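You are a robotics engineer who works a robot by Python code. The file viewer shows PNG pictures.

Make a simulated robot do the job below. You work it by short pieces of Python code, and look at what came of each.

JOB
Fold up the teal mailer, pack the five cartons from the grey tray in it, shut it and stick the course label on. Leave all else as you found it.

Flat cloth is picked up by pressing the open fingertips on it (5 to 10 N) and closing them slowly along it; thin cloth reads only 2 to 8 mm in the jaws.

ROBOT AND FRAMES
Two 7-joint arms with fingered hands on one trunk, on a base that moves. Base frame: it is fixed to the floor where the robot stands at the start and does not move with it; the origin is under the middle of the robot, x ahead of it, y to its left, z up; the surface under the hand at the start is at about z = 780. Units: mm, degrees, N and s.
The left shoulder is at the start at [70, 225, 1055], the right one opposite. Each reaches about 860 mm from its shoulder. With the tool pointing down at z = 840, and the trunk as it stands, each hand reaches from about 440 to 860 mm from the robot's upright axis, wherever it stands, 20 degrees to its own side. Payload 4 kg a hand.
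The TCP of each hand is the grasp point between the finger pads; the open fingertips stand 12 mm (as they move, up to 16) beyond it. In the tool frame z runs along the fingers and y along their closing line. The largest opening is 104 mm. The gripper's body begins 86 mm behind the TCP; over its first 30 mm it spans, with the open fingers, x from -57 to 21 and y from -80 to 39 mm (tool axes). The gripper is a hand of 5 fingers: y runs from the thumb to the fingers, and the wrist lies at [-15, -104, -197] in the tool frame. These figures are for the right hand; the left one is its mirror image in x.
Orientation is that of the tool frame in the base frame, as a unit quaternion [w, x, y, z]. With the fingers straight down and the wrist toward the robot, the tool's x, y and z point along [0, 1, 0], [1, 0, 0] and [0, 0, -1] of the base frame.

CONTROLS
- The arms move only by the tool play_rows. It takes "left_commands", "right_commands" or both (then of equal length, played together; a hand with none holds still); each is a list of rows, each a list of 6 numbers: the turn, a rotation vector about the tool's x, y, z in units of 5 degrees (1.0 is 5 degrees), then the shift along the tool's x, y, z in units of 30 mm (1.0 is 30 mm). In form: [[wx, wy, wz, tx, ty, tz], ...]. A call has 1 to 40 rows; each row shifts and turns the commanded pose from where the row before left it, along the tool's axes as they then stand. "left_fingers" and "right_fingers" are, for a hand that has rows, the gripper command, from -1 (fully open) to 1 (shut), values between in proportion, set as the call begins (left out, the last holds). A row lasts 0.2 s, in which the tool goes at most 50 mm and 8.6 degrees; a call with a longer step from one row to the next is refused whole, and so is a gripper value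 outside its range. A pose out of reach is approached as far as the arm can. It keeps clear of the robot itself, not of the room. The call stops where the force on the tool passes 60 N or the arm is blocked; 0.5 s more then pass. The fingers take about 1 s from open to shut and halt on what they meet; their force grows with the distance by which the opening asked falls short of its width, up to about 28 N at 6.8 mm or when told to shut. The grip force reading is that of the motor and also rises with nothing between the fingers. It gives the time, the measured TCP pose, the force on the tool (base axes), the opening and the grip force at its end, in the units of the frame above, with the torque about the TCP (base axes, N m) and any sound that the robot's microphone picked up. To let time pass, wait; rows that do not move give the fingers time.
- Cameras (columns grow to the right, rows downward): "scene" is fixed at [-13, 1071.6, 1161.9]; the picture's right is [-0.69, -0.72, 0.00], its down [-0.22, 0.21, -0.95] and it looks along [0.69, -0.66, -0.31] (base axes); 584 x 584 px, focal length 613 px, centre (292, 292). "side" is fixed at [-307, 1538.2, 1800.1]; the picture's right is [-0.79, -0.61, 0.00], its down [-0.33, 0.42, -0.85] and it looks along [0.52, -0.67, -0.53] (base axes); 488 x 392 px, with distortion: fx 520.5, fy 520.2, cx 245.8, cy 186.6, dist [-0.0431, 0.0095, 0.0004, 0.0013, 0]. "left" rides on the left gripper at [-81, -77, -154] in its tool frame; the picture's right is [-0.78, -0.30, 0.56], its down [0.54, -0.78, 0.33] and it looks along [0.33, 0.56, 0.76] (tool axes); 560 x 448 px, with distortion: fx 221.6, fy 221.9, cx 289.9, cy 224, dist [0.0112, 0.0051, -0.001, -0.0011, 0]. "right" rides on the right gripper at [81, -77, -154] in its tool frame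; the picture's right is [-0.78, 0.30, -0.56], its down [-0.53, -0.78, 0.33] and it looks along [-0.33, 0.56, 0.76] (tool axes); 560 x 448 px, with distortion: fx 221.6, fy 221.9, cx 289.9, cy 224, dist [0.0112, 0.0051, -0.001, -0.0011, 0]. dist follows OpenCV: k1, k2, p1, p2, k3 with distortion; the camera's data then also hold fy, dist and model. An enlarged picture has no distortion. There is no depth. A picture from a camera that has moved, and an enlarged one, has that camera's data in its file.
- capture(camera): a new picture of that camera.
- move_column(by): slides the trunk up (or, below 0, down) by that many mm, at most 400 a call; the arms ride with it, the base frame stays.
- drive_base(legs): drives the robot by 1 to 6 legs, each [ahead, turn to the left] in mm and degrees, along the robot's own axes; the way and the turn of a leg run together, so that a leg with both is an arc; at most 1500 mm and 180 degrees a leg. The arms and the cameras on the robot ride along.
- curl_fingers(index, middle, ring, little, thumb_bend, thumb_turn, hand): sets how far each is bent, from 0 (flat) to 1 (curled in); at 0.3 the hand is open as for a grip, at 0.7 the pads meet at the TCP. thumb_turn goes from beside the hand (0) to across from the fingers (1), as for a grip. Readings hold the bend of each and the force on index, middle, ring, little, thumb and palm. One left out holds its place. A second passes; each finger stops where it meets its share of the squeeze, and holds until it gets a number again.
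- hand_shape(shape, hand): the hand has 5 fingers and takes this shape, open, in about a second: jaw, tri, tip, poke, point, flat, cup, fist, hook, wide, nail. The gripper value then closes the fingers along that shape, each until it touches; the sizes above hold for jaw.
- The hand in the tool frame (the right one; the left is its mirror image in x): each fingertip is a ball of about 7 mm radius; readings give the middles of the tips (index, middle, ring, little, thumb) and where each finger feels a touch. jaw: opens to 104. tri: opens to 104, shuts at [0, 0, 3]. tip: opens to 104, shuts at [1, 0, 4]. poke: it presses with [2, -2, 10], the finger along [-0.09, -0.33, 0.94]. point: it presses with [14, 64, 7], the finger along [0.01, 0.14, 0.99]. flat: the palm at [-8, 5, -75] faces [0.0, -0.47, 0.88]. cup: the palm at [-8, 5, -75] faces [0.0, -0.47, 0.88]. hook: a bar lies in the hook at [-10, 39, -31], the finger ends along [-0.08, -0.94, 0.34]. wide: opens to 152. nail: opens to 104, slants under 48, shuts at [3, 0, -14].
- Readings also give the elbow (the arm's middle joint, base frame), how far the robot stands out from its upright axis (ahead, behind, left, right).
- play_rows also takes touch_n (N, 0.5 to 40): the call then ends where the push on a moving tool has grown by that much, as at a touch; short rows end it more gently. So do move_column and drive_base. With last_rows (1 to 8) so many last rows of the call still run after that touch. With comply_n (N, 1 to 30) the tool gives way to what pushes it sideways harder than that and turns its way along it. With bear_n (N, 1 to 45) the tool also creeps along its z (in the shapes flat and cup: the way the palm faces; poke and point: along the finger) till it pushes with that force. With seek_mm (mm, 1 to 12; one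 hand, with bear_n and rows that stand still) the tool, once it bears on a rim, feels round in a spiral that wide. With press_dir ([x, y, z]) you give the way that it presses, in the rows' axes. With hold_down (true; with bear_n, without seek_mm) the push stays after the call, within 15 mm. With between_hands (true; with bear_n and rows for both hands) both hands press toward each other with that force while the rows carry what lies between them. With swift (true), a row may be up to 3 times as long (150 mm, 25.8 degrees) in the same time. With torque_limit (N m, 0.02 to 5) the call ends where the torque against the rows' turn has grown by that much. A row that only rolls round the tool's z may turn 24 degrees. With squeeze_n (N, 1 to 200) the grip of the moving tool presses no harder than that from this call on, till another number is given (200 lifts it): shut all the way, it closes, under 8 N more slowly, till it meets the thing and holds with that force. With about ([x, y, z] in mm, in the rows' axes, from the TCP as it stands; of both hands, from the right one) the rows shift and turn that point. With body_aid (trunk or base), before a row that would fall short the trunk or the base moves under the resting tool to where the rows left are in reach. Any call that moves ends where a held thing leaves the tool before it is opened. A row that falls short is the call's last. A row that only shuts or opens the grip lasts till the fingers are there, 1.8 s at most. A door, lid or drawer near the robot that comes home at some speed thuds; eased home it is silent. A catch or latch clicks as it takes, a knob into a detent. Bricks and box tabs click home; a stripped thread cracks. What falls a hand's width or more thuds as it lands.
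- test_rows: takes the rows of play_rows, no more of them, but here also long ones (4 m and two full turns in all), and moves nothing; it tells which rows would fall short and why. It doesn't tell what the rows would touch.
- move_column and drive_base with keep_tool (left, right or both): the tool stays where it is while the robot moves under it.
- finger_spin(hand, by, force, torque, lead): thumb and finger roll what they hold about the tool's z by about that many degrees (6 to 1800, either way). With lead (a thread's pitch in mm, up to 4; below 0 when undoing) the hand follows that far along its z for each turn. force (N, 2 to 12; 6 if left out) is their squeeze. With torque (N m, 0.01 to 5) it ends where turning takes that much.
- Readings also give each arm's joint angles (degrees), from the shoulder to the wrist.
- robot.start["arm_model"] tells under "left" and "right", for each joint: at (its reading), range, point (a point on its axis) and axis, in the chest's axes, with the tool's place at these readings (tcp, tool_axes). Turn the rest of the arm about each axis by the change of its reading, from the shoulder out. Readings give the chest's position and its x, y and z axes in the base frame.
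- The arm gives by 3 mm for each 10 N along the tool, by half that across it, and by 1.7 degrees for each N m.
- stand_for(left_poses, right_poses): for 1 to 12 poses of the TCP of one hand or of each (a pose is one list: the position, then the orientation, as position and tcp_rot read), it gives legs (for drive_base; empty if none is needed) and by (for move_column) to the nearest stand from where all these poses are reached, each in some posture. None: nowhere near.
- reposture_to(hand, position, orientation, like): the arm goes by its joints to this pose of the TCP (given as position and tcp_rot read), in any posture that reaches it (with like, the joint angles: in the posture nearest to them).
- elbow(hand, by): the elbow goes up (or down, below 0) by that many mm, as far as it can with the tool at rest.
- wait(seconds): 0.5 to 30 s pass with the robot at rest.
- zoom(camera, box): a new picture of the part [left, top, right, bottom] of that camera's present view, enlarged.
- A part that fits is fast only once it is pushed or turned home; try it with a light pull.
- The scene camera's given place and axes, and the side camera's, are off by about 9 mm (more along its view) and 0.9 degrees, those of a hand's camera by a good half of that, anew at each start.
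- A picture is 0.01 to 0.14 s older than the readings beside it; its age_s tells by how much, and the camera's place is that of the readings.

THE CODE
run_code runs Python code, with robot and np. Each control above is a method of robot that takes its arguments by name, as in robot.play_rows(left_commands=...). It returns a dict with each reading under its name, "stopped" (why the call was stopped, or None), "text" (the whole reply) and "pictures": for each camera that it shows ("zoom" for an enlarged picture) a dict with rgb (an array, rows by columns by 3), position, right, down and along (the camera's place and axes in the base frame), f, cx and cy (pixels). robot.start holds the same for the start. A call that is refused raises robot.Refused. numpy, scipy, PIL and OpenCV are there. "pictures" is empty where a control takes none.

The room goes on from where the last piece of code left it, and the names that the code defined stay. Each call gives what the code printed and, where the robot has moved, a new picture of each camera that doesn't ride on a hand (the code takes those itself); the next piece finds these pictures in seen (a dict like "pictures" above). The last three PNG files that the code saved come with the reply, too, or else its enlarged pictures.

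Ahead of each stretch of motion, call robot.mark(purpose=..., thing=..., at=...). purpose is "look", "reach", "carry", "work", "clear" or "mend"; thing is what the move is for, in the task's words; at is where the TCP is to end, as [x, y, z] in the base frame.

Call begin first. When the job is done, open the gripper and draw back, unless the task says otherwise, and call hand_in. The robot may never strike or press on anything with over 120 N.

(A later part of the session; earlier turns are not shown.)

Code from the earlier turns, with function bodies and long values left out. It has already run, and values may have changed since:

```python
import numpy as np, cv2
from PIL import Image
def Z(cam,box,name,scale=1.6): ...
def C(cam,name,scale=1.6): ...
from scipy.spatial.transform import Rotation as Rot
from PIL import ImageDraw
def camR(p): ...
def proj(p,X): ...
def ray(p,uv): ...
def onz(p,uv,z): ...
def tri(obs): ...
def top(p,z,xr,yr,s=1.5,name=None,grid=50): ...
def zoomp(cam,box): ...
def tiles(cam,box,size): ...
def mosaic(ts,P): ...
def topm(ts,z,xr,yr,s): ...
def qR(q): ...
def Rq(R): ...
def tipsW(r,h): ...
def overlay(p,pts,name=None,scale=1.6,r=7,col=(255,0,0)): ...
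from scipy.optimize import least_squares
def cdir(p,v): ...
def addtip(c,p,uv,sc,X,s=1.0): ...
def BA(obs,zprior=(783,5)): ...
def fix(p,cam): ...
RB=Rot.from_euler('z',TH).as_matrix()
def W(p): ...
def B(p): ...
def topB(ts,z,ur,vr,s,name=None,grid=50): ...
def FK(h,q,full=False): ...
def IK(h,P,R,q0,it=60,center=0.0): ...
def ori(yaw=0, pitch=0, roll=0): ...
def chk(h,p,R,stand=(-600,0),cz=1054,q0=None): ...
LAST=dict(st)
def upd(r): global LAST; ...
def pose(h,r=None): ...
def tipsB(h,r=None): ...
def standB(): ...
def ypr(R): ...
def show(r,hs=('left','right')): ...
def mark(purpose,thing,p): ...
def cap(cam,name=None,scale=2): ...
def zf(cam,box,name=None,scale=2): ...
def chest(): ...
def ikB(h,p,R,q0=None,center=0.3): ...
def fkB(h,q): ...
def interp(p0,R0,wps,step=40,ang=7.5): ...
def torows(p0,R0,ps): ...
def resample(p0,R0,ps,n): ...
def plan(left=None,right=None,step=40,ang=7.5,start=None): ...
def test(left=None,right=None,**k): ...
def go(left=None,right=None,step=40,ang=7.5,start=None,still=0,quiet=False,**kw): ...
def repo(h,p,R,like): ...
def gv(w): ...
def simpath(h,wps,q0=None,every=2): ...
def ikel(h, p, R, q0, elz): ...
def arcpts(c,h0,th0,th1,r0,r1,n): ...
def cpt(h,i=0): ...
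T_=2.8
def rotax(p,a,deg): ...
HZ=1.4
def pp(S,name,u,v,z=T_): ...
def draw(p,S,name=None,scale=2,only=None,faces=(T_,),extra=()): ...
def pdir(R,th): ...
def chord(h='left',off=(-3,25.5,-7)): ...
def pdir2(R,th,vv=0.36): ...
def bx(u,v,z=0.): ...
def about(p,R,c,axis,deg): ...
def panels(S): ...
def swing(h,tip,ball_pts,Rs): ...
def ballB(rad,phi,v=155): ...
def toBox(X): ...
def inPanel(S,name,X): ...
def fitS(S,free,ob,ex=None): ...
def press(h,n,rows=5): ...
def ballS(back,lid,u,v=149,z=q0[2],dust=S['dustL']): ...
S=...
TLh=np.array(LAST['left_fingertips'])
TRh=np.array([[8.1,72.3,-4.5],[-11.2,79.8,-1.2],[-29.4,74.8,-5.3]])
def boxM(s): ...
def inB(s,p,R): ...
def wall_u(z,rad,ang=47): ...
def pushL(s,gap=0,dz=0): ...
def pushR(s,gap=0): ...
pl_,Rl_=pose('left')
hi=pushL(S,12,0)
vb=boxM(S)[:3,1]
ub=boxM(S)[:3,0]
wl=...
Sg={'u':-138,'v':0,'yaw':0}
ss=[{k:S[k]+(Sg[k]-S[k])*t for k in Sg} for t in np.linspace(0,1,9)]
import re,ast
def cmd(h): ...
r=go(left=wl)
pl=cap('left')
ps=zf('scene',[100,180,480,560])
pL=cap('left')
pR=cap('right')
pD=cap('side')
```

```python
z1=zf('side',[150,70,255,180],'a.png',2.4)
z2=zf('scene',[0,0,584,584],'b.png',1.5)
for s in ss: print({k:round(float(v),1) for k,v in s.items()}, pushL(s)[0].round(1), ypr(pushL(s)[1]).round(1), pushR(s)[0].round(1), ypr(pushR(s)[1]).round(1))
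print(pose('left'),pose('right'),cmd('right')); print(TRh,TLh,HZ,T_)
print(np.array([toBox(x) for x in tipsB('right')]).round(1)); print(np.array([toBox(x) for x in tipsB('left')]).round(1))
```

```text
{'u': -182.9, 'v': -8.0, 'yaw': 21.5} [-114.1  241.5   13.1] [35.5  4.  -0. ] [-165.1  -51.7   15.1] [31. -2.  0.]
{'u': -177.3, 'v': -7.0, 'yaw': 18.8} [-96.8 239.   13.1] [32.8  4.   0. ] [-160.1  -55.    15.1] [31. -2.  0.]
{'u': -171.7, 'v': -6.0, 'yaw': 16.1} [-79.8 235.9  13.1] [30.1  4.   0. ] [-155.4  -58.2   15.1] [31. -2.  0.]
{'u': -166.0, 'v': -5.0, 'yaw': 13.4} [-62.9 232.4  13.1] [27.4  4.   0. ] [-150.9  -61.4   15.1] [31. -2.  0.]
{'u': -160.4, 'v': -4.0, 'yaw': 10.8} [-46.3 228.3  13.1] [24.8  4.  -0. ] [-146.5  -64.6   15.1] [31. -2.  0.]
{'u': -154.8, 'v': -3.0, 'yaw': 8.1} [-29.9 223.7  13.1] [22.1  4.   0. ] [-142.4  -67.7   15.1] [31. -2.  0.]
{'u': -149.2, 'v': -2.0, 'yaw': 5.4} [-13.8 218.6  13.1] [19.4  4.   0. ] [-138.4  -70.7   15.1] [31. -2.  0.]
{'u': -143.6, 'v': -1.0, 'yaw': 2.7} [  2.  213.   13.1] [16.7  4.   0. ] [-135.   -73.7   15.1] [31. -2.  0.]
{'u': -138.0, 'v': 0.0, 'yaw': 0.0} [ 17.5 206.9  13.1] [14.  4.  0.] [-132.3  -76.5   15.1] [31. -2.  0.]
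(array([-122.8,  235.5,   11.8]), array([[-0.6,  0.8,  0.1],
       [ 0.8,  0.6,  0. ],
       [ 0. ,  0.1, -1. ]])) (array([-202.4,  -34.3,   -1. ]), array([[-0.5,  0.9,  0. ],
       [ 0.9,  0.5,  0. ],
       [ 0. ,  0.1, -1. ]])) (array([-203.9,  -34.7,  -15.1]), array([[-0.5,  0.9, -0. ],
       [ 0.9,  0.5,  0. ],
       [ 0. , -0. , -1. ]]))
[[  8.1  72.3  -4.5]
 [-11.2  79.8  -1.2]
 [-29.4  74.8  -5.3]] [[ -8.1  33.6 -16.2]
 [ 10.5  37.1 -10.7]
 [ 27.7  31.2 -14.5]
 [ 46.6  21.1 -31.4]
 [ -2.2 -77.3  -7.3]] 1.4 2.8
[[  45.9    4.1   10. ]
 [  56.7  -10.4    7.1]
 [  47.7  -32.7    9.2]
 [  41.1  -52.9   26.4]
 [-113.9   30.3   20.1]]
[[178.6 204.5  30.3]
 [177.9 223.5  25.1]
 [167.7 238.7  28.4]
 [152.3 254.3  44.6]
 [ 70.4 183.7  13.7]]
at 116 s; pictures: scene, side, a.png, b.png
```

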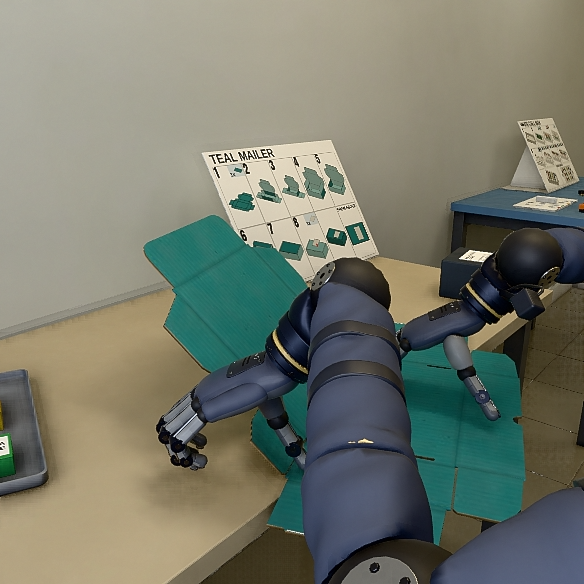

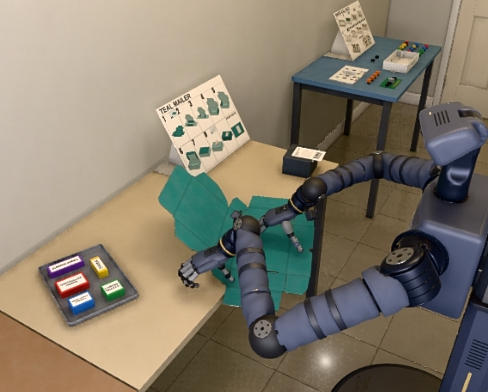

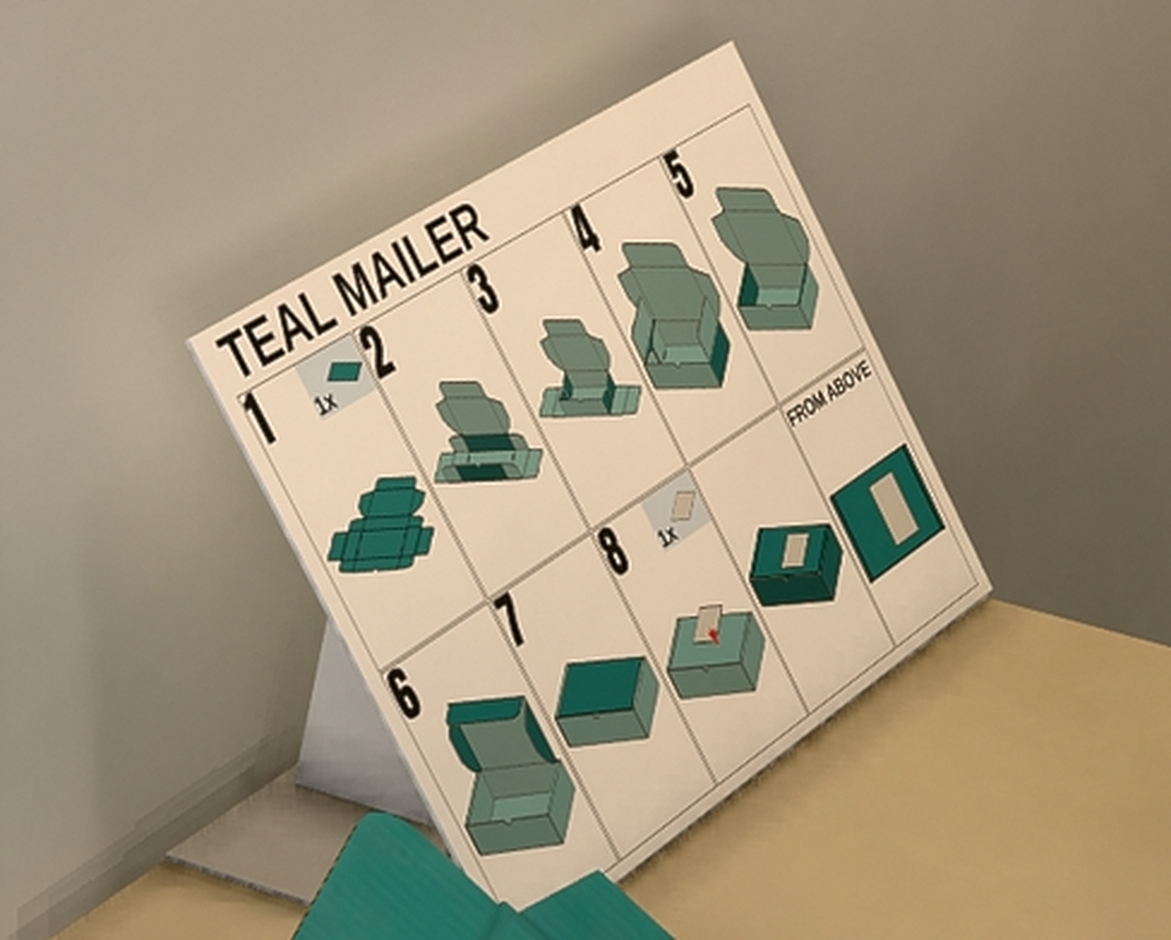

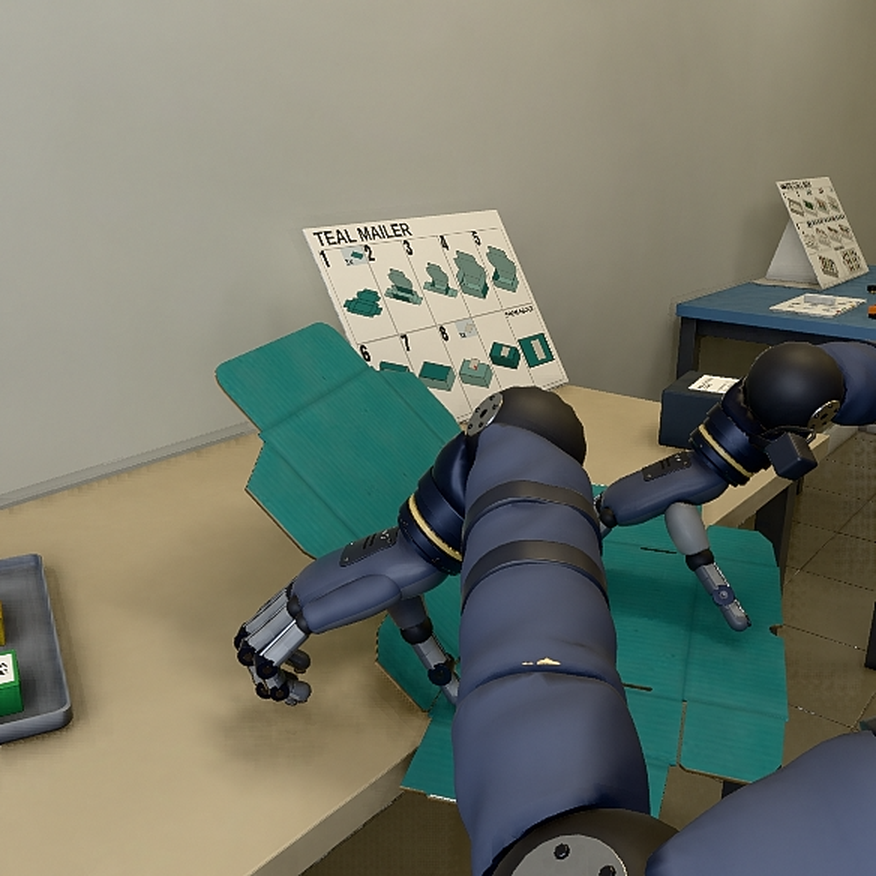

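```python
pc,Rc=cmd('right'); pr,Rr=pose('right'); pl,Rl=pose('left')
R_=pushR(ss[0])[1]
wr=[(np.r_[pr[:2],3.],R_),(np.r_[pr[:2]+[3,-1],15.1],R_),((np.r_[pr[:2],15.1]+pushR(ss[0])[0])/2,R_),pushR(ss[0])]
wl=[(pl,Rl),(pl,Rl),((pl+pushL(ss[0])[0])/2,pushL(ss[0])[1]),pushL(ss[0])]
for a,b in zip(ss[:-1],ss[1:]):
    m={k:(a[k]+b[k])/2 for k in a}
    wr+=[pushR(m),pushR(b)]; wl+=[pushL(m),pushL(b)]
mark('mend','teal mailer',wl[-1][0])
r=go(left=wl,right=wr,start={'right':(pc,Rc)})
S.update(Sg)
pL=cap('left'); pR=cap('right')
draw(pL,S,'a.png',2); draw(pR,S,'b.png',2); draw(cap('side'),S,'c.png',2.4)
```

```text
t 121.7 stopped: None | stand [-722.4    4.5    0.7] cz 1054.5
  left p [ 16.  208.7  13.2] ypr [14.2  4.   0.4] F [-0.1  0.1 -0.1] w 96.8 ff [0.0, 0.1, 0.0, 0.0, 0.1, 0.0] q [ 66.  23. -58.  65.  30. -72.  50.] el [-369.  347.  158.]
  right p [-133.7  -76.6   14.8] ypr [30.8 -2.4 -0.4] F [-0.1  0.5 -0.5] w 141.2 ff [0.0, 0.0, 0.0, 0.0, 0.0, 0.1] q [ 71.  36. -74.  97.  58. -66.  31.] el [-385. -393.  188.]
  > left joints allow a turn about the tool's z of: [80.0, -60.0]
  > right joints allow a turn about the tool's z of: [160.0, -120.0]
at 122 s; pictures: scene, side, a.png, b.png, c.png
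```

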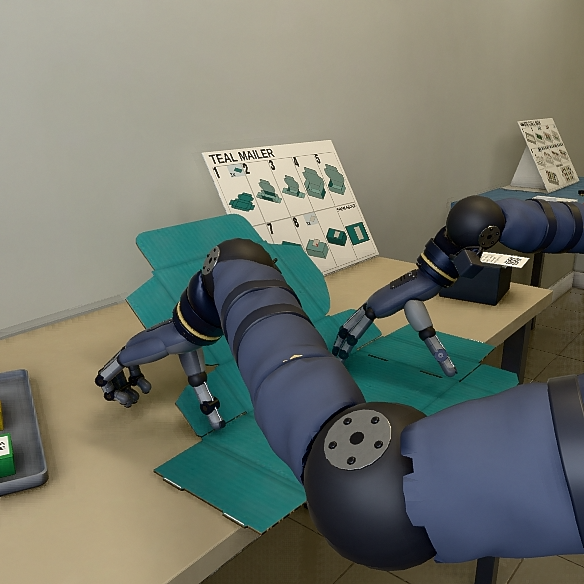

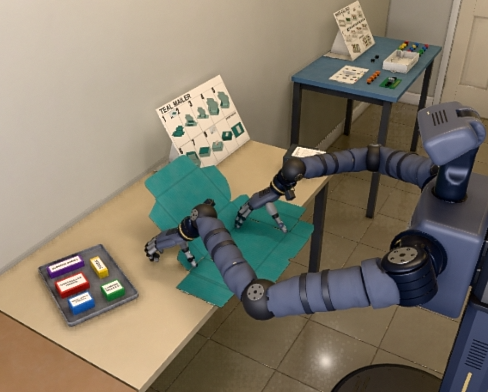

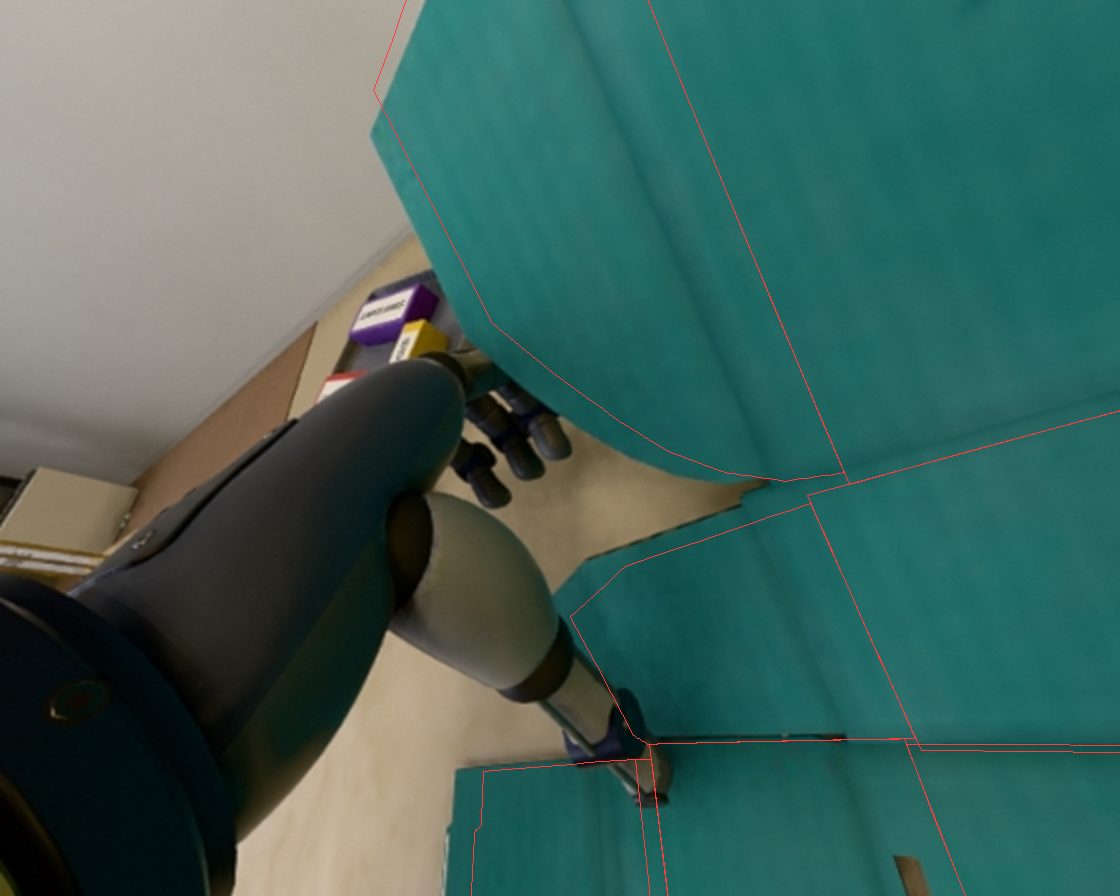

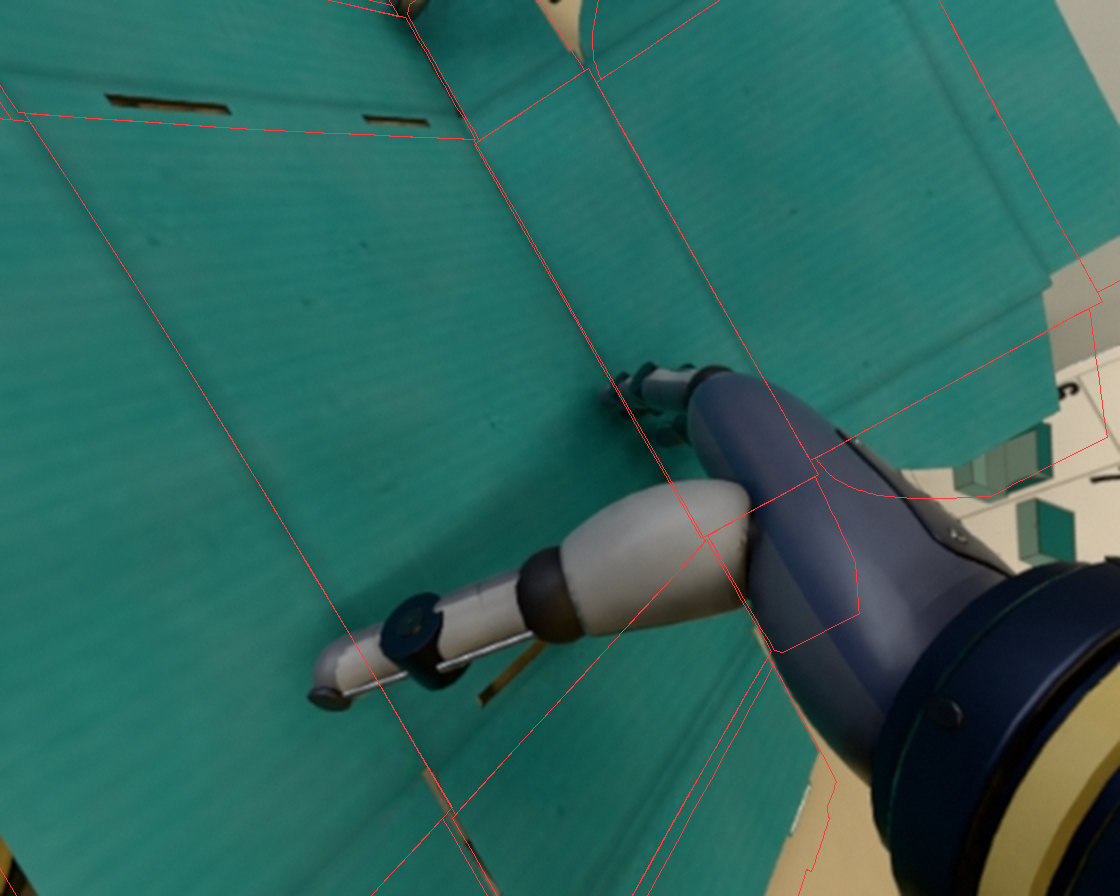

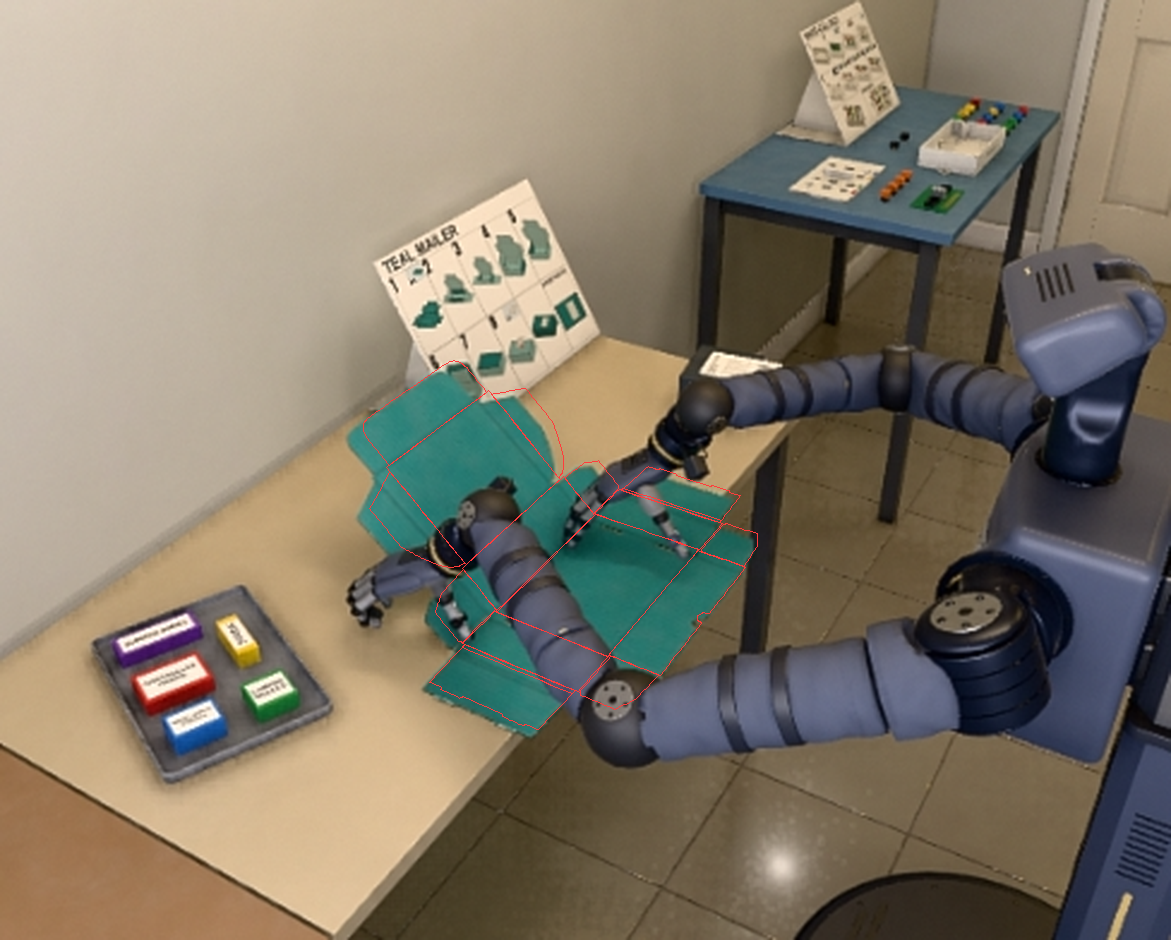

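```python
pD=cap('side')
ob=[(pL,2,(456,770),'inL',78.7,273-0),(pL,2,(371,134),'dustL',283,176.5),(pL,2,(588,558),'beL',146.2,174),
    (pR,2,(107,95),'base',-60,121),(pR,2,(229,107),'base',-26.5,121),(pR,2,(364,116),'base',26.5,121),(pR,2,(428,120),'base',60,121),
    (pR,2,(1058,410),'dustR',283,-176.5),(pR,2,(1050,288),'lid',311.5,-114.5),(pR,2,(481,706),'base',-60,-121)]
ob[0]=(pL,2,(456,770),'inL',75.5,273)
S=fitS(S,['u','v','yaw','back'],ob)
draw(pL,S,'a.png',2); draw(pR,S,'b.png',2); draw(pD,S,'c.png',2.4)
```

```text
{'u': -136.96, 'v': 14.98, 'yaw': 0.04, 'back': 38.99} res [0.8 3.9 2.4 1.2 1.2 0.9 1.  1.8 1.5 0.7] []
at 122 s; pictures: a.png, b.png, c.png
```

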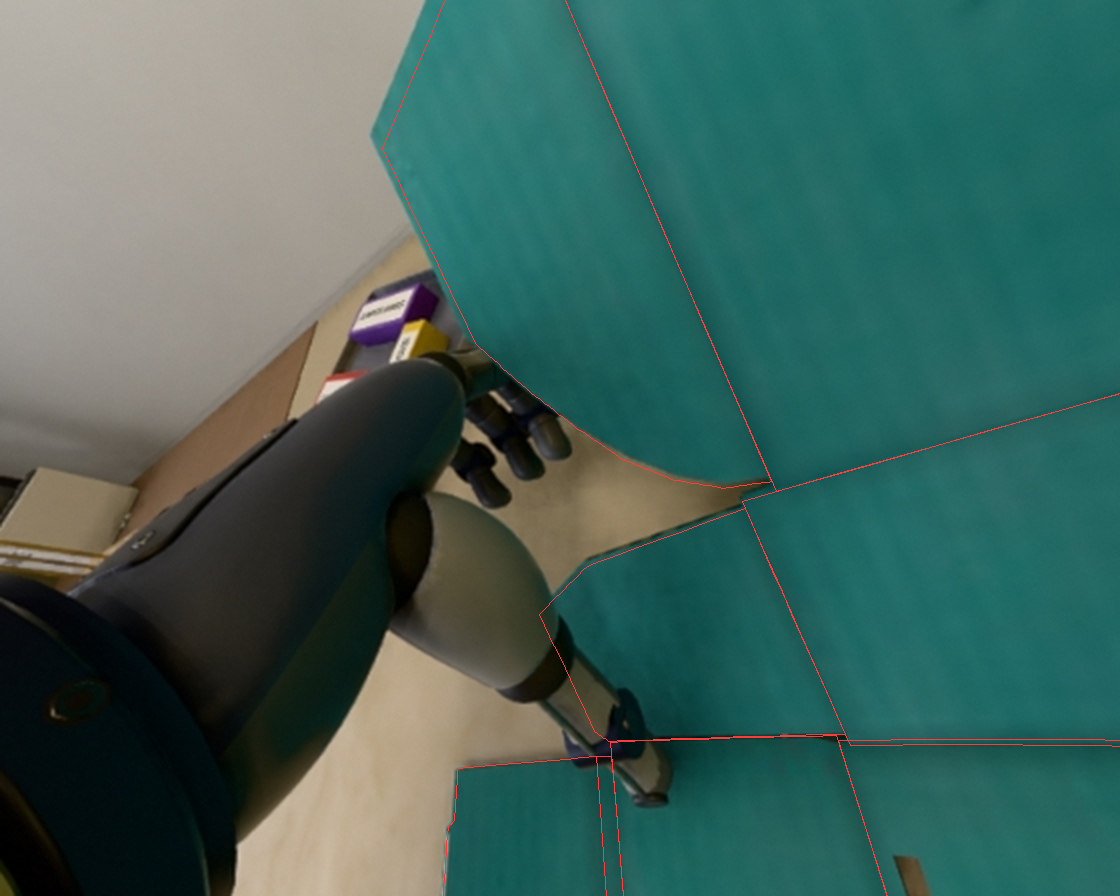

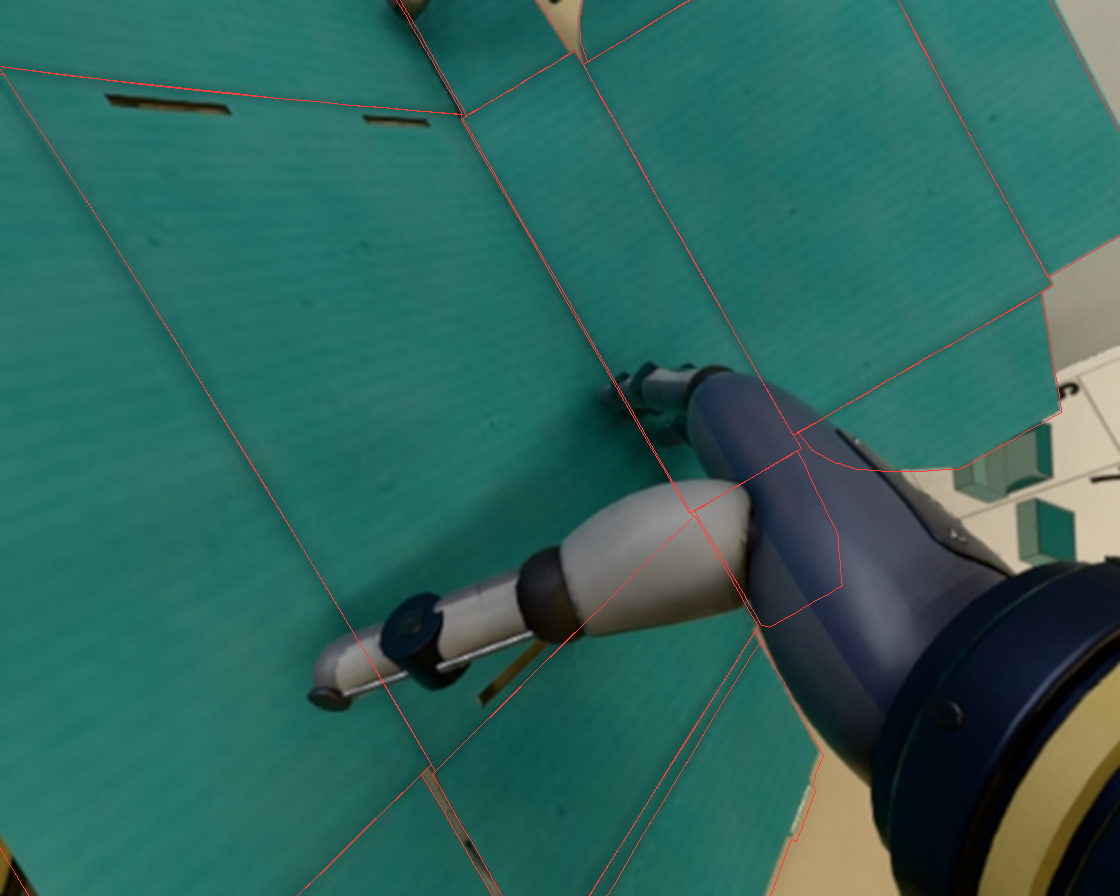

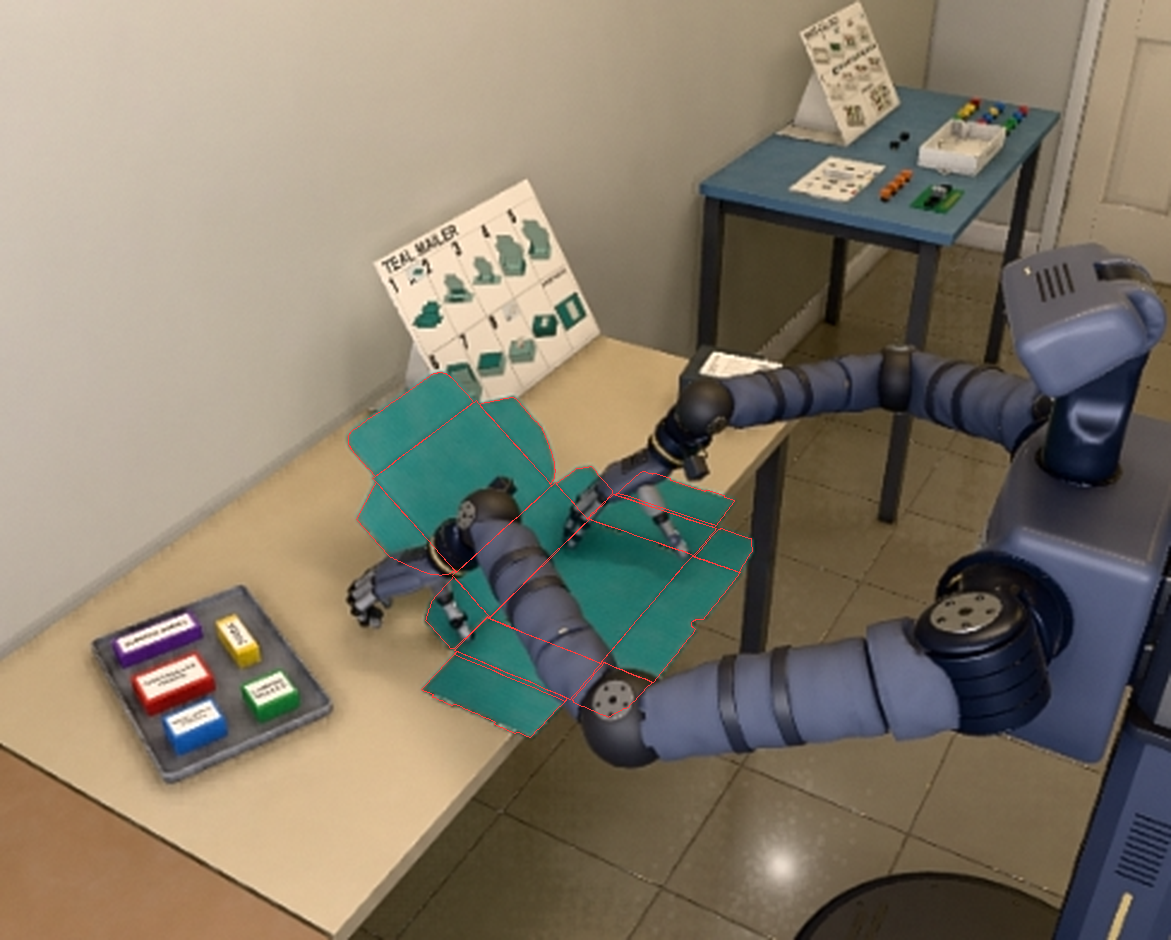

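```python
zl=zf('scene',[85,250,285,450],'a.png',2)
zr=zf('scene',[320,190,520,390],'b.png',2)
def T2B(h,x): p,R=pose(h); return p+R@np.array(x,float)
for z,h,nm in((zl,'left','a.png'),(zr,'right','b.png')):
    im=Image.fromarray(z['rgb']).resize((1168,1168),Image.LANCZOS); d=ImageDraw.Draw(im); sg=-1 if h=='left' else 1
    for x in list(LAST[h+'_fingertips'])+[[0,0,0],[sg*-15,-104,-197],[sg*-8,5,-75],[sg*81,-77,-154]]:
        u=proj(z,W(T2B(h,x)))*2; d.ellipse([u[0]-4,u[1]-4,u[0]+4,u[1]+4],outline=(255,0,255))
    im.save(nm)
print({k:LAST[k] for k in LAST if k.startswith('left_') or k.startswith('right_')})
```

```text
{'left_position': [585.4, 726.7, 792.7], 'left_tcp_rot': [0.017, 0.563, 0.826, 0.031], 'left_wrist_force': [-0.1, 0.1, -0.1], 'left_torque': [-0.01, 0.0, 0.01], 'left_gripper_width': 96.8, 'left_grasp_force': 0.0, 'left_shape': 'fingers', 'left_bend': [0.59, 0.53, 0.58, 0.68, 0.0, 1.0], 'left_finger forces': [0.0, 0.1, 0.0, 0.0, 0.1, 0.0], 'left_fingertips': [[-8.1, 33.6, -16.2], [10.5, 37.1, -10.7], [27.7, 31.2, -14.5], [46.6, 21.1, -31.4], [3.3, -78.3, -6.7]], 'left_joint angles': [66.4, 22.9, -57.9, 65.4, 30.0, -72.2, 49.6], 'left_elbow': [186.3, 815.8, 937.9], 'right_position': [472.8, 424.8, 794.3], 'right_tcp_rot': [-0.006, 0.438, 0.899, -0.02], 'right_wrist_force': [-0.2, 0.5, -0.5], 'right_torque': [-0.02, 0.06, -0.04], 'right_gripper_width': 141.2, 'right_grasp_force': 0.0, 'right_shape': 'fingers', 'right_bend': [0.21, 0.19, 0.2, 0.2, 0.08, 0.57], 'right_finger forces': [0.0, 0.0, 0.0, 0.0, 0.0, 0.1], 'right_fingertips': [[7.8, 73.3, -3.7], [-5.4, 77.9, 0.6], [-28.8, 72.9, -4.7], [-46.7, 63.3, -24.1], [59.8, -73.7, -21.2]], 'right_joint angles': [70.9, 35.6, -74.3, 97.0, 57.7, -65.8, 31.0], 'right_elbow': [262.9, 79.6, 967.5], 'left_mean force':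 [0.41, -0.1, -0.2], 'right_mean force': [-4.63, -4.1, 21.71], 'right_still pressing with': 22, 'right_touch': [None, [-9.2, 88.9, 0.8], [-28.0, 71.9, 0.3], None, None], 'left_touch': [[-10.7, 27.5, -19.9], None, None, None, None]}
at 122 s; pictures: a.png, b.png
```

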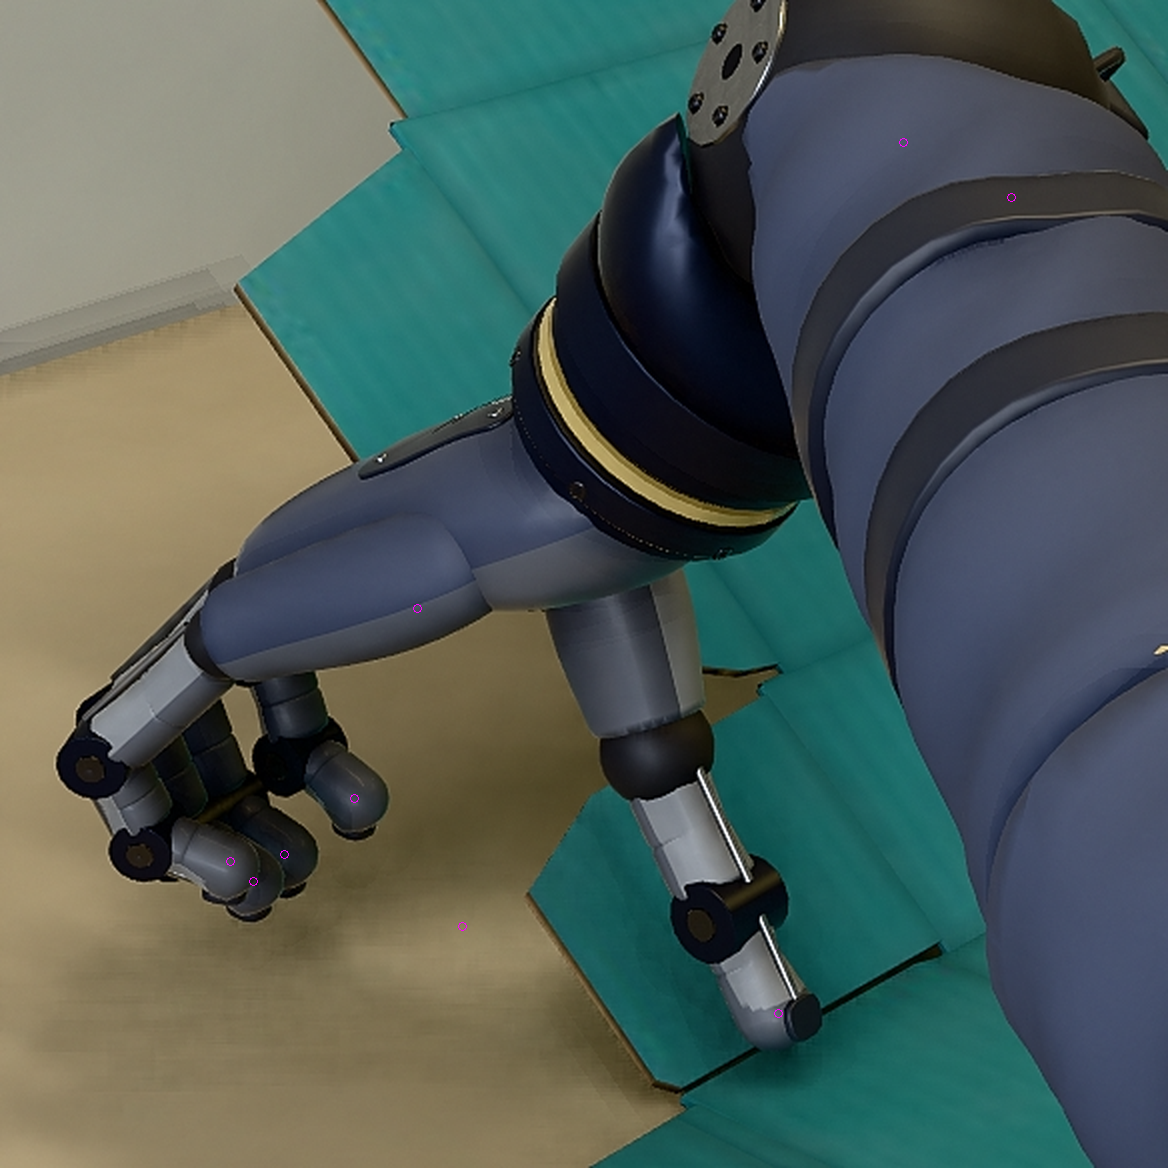

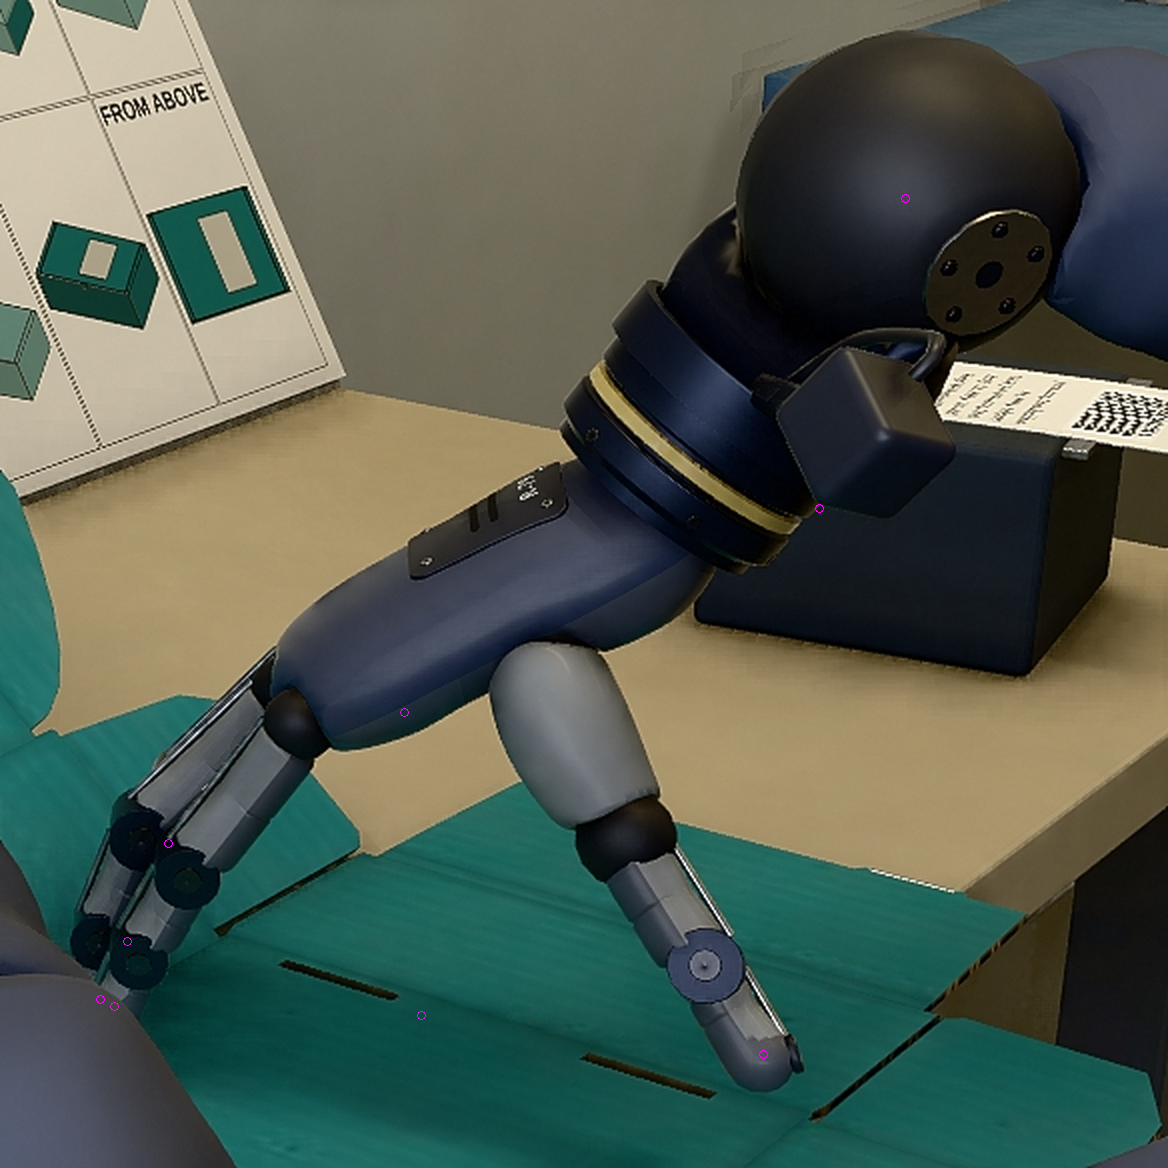

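```python
def toTool(h,Xw): p,R=pose(h); return R.T@(B(Xw)-p)
for nm,a,b in(('iMCP',(297,725),(712,378)),('iPIP',(185,880),(645,380)),('iDIP',(138,963),(622,387)),('tMCP',(626,838),(555,593)),('tIP',(707,962),(420,645)),('tCMC',(540,670),(735,545)),('ttip',(757,1058),(340,678))):
    X,e=tri([(zr,np.array(a)/2),(pR,np.array(b)/2)]); print(nm,toTool('right',X).round(1),np.round(e,1))
def onx(z,h,uv,x):
    p,R=pose(h); o=R.T@(B(z['position'])-p); d=R.T@(RB.T@ray(z,np.array(uv)/2)); return o+d*(x-o[0])/d[0]
print('left little', [onx(zl,'left',uv,x).round(1) for uv,x in(((215,640),46),((88,768),54),((138,855),54),((230,862),46.6))])
print('left index DIP',onx(zl,'left',(283,765),-1).round(1))
print('left thumb',[onx(zl,'left',uv,x).round(1) for uv,x in(((615,590),0),((657,755),2),((700,925),11),((765,1012),3))])
print('right mid',[onx(zr,'right',uv,x).round(1) for uv,x in(((275,680),-11),((135,838),-1),((95,942),0))])
print('right back',[onx(zr,'right',uv,-12).round(1) for uv in((278,640),(340,580),(420,530),(560,465),(562,425),(620,315),(905,200),(905,32),(680,480))])
print('right palm',[onx(zr,'right',uv,5).round(1) for uv in((350,750),(420,730),(610,650),(680,615),(745,572),(800,525))])
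print('cam',[onx(zr,'right',uv,88).round(1) for uv in((865,430),(880,515),(952,455),(850,348),(778,410),(940,335))])
print('scale mm/px',np.linalg.norm(zr['position']-W(pose('right')[0]))/zr['f']/2)
```

```text
iMCP [ 15.4  29.6 -80.1] [0.2 0.2]
iPIP [ 14.8  55.7 -40.2] [0.3 0.3]
iDIP [ 12.7  67.3 -17.8] [0. 0.]
tMCP [ 32.8 -45.  -60.6] [0.7 0.7]
tIP [ 50.9 -63.  -38.8] [1.3 1.3]
tCMC [  9.  -26.1 -91.4] [1.1 1.1]
ttip [ 60.5 -74.  -20.5] [1.6 1.6]
left little [array([ 46. ,  24. , -78.5]), array([ 54. ,  49.4, -47.2]), array([ 54. ,  37.6, -31.5]), array([ 46.6,  21.2, -31.3])]
left index DIP [ -1.   46.5 -23.7]
left thumb [array([  0. , -36.1, -86.8]), array([  2. , -47.9, -54.8]), array([ 11. , -64.4, -26.2]), array([  3. , -75.1,  -5.8])]
right mid [array([-11. ,  35.6, -81.7]), array([ -1. ,  68.6, -44.3]), array([  0. ,  78.6, -17.2])]
right back [array([-12. ,  34.9, -91.4]), array([ -12. ,   20.4, -106.6]), array([ -12. ,    2. , -119.2]), array([ -12. ,  -29.7, -135.3]), array([ -12. ,  -29.9, -144.9]), array([ -12. ,  -42.2, -170.9]), array([ -12. , -103.5, -197.3]), array([ -12. , -101.4, -234.8]), array([ -12. ,  -57. , -131.8])]
right palm [array([  5. ,  17.6, -70.3]), array([  5. ,   1.5, -75.6]), array([  5. , -41.3, -96. ]), array([   5. ,  -56.7, -104.8]), array([   5. ,  -70.7, -115.3]), array([   5. ,  -82.3, -126.5])]
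cam [array([  88. ,  -84.2, -172.5]), array([  88. ,  -88. , -154.8]), array([  88. , -101.2, -167.4]), array([  88. ,  -80.4, -189.4]), array([  88. ,  -67.1, -176.6]), array([  88. ,  -97.5, -192.1])]
scale mm/px 0.2462112098131452
at 122 s; pictures: none, as the robot has not moved
```

```python
from scipy.optimize import brentq
MCP=np.array([[15.5,29.6,-80],[-5,36,-80],[-25,31,-80],[-44,24,-78.5]]); LNK=np.array([[47.7,25.3,16.5],[51,28,16.5],[48,26,16.5],[40,20,17]])
def handS(h,tips):
    """spheres (tool frame): list of (name,centre,radius)"""
    sg=np.array([-1 if h=='left' else 1,1,1.]); T=np.array(tips,float)*sg; o=[]
    def cap_(n,a,b,r0,r1,k): 
        for t in np.linspace(0,1,k): o.append((n,a+(b-a)*t,r0+(r1-r0)*t))
    for i,n in enumerate('imrl'):
        d=T[i]-MCP[i]; L=LNK[i]; D=np.linalg.norm(d)
        ch=lambda a:np.cumsum(L*np.exp(-1j*np.array([0,a,1.8*a])))
        a=0. if D>=L.sum() else brentq(lambda a:abs(ch(a)[-1])-D,0,2.1)
        c=ch(a); c=c/c[-1]; e2=np.array([0,d[2],-d[1]]); e2=e2/np.linalg.norm(e2)*D
        J=[MCP[i]]+[MCP[i]+z.real*d+z.imag*e2 for z in c]
        cap_(n+'1',J[0],J[1],9.5,8.5,7); cap_(n+'2',J[1],J[2],8.5,7.5,5); cap_(n+'3',J[2],J[2]+(J[3]-J[2])*.6,7.5,7,3); o.append((n+'T',J[3],7.))
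    C=np.array([5,-28,-92.]); d=T[4]-C
    cap_('t1',C,C+d*.35,17,13,4); cap_('t2',C+d*.45,C+d*.9,11,8.5,8); o.append(('tT',T[4],8.3))
    for i in range(4): cap_('palm',np.array([-15+(MCP[i,0]+15)*.6,-35,-112.]),MCP[i]+[0,-8,-5],18,13,6)
    o+=[('flange',np.array([-15,-60,-140.]),42),('flange',np.array([-15,-80,-165.]),38),('wrist',np.array([-15,-104,-197.]),39),('cam',np.array([88,-85,-172.]),23),('cam',np.array([55,-80,-165.]),15)]
    return [n for n,_,_ in o],np.array([c for _,c,_ in o])*sg,np.array([r for _,_,r in o])
def dpoly(P,poly):
    Q=np.array(poly,float); A=Q; Bq=np.roll(Q,-1,0); E=Bq-A; X=P[:,None,:2]-A[None]
    t=np.clip((X*E).sum(-1)/(E*E).sum(-1),0,1); d=np.linalg.norm(X-t[...,None]*E,axis=-1).min(1)
    y=P[:,None,1]; cr=((A[:,1]>y)!=(Bq[:,1]>y))&(P[:,None,0]<A[:,0]+(y-A[:,1])*E[:,0]/np.where(E[:,1]==0,1e-9,E[:,1]))
    d[cr.sum(1)%2==1]=0
    return np.hypot(d,np.maximum(0,np.abs(P[:,2]-T_/2)-T_/2))-np.where(d==0,np.maximum(0,T_/2-np.abs(P[:,2]-T_/2)),0)
OBST={'table':([-192,-600,-40],[405,600,0]),'disp':([-165,-545,0],[-15,-425,72])}
def clear(h,p,R,s,tips=None,lim=10,HS=None,skip=()):
    N,C,r=HS or handS(h,LAST[h+'_fingertips'] if tips is None else tips); X=p+C@R.T; out={}
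    def add(k,d):
        for i in np.where(d<lim)[0]:
            key=N[i]+'>'+k
            if N[i] in skip or key in skip: continue
            out[key]=min(out.get(key,99),round(float(d[i]),1))
    for k,(M,poly) in panels(s).items(): add(k,dpoly((X-M[:3,3])@M[:3,:3],poly)-r)
    for k,(a,b) in OBST.items():
        a,b=np.array(a),np.array(b); q=np.abs(X-(a+b)/2)-(b-a)/2; add(k,np.linalg.norm(np.maximum(q,0),axis=1)+np.minimum(q.max(1),0)-r)
    return dict(sorted(out.items(),key=lambda x:x[1]))
def armS(h,p,R,tips=None,q0=None):
    N,C,r=handS(h,LAST[h+'_fingertips'] if tips is None else tips); X=p+C@R.T
    q,e,a,pts=ikB(h,p,R,q0,center=0.02); F=np.linspace(pts[5],pts[3],8)
    return N+['fore']*8,np.r_[X,F],np.r_[r,[42]*8]
def hh(a,b):
    D=np.linalg.norm(a[1][:,None]-b[1][None],axis=-1)-a[2][:,None]-b[2][None]; i,j=np.unravel_index(D.argmin(),D.shape); return round(float(D[i,j])),a[0][i],b[0][j]
def drawH(im,pic,h,p,R,tips,scale,col=(255,255,0)):
    d=ImageDraw.Draw(im); N,C,r=handS(h,tips)
    for c,rr in zip(p+C@R.T,r):
        X=W(c); u=proj(pic,X)*scale; k=rr*pic['f']*scale/((X-pic['position'])@pic['along']); d.ellipse([u[0]-k,u[1]-k,u[0]+k,u[1]+k],outline=col)
for z,h,nm in((zl,'left','a.png'),(zr,'right','b.png')):
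    im=Image.fromarray(z['rgb']).resize((1168,1168),Image.LANCZOS); drawH(im,z,h,*pose(h),LAST[h+'_fingertips'],2); im.save(nm)
    print(h,clear(h,*pose(h),S))
```

```text
left {'i1>dustL': 1.3, 'tT>outL': 3.3, 'tT>beL': 3.6, 'tT>table': 6.1, 'palm>dustL': 6.6, 't2>beL': 7.5}
right {'mT>base': 1.2, 'rT>back': 3.9, 'mT>table': 4.0, 'mT>back': 4.4, 'iT>base': 5.6, 'rT>base': 6.9, 'm3>base': 7.8, 'iT>table': 8.4, 'r3>back': 8.9, 'm3>back': 9.2, 'rT>table': 9.7}
at 122 s; pictures: a.png, b.png
```

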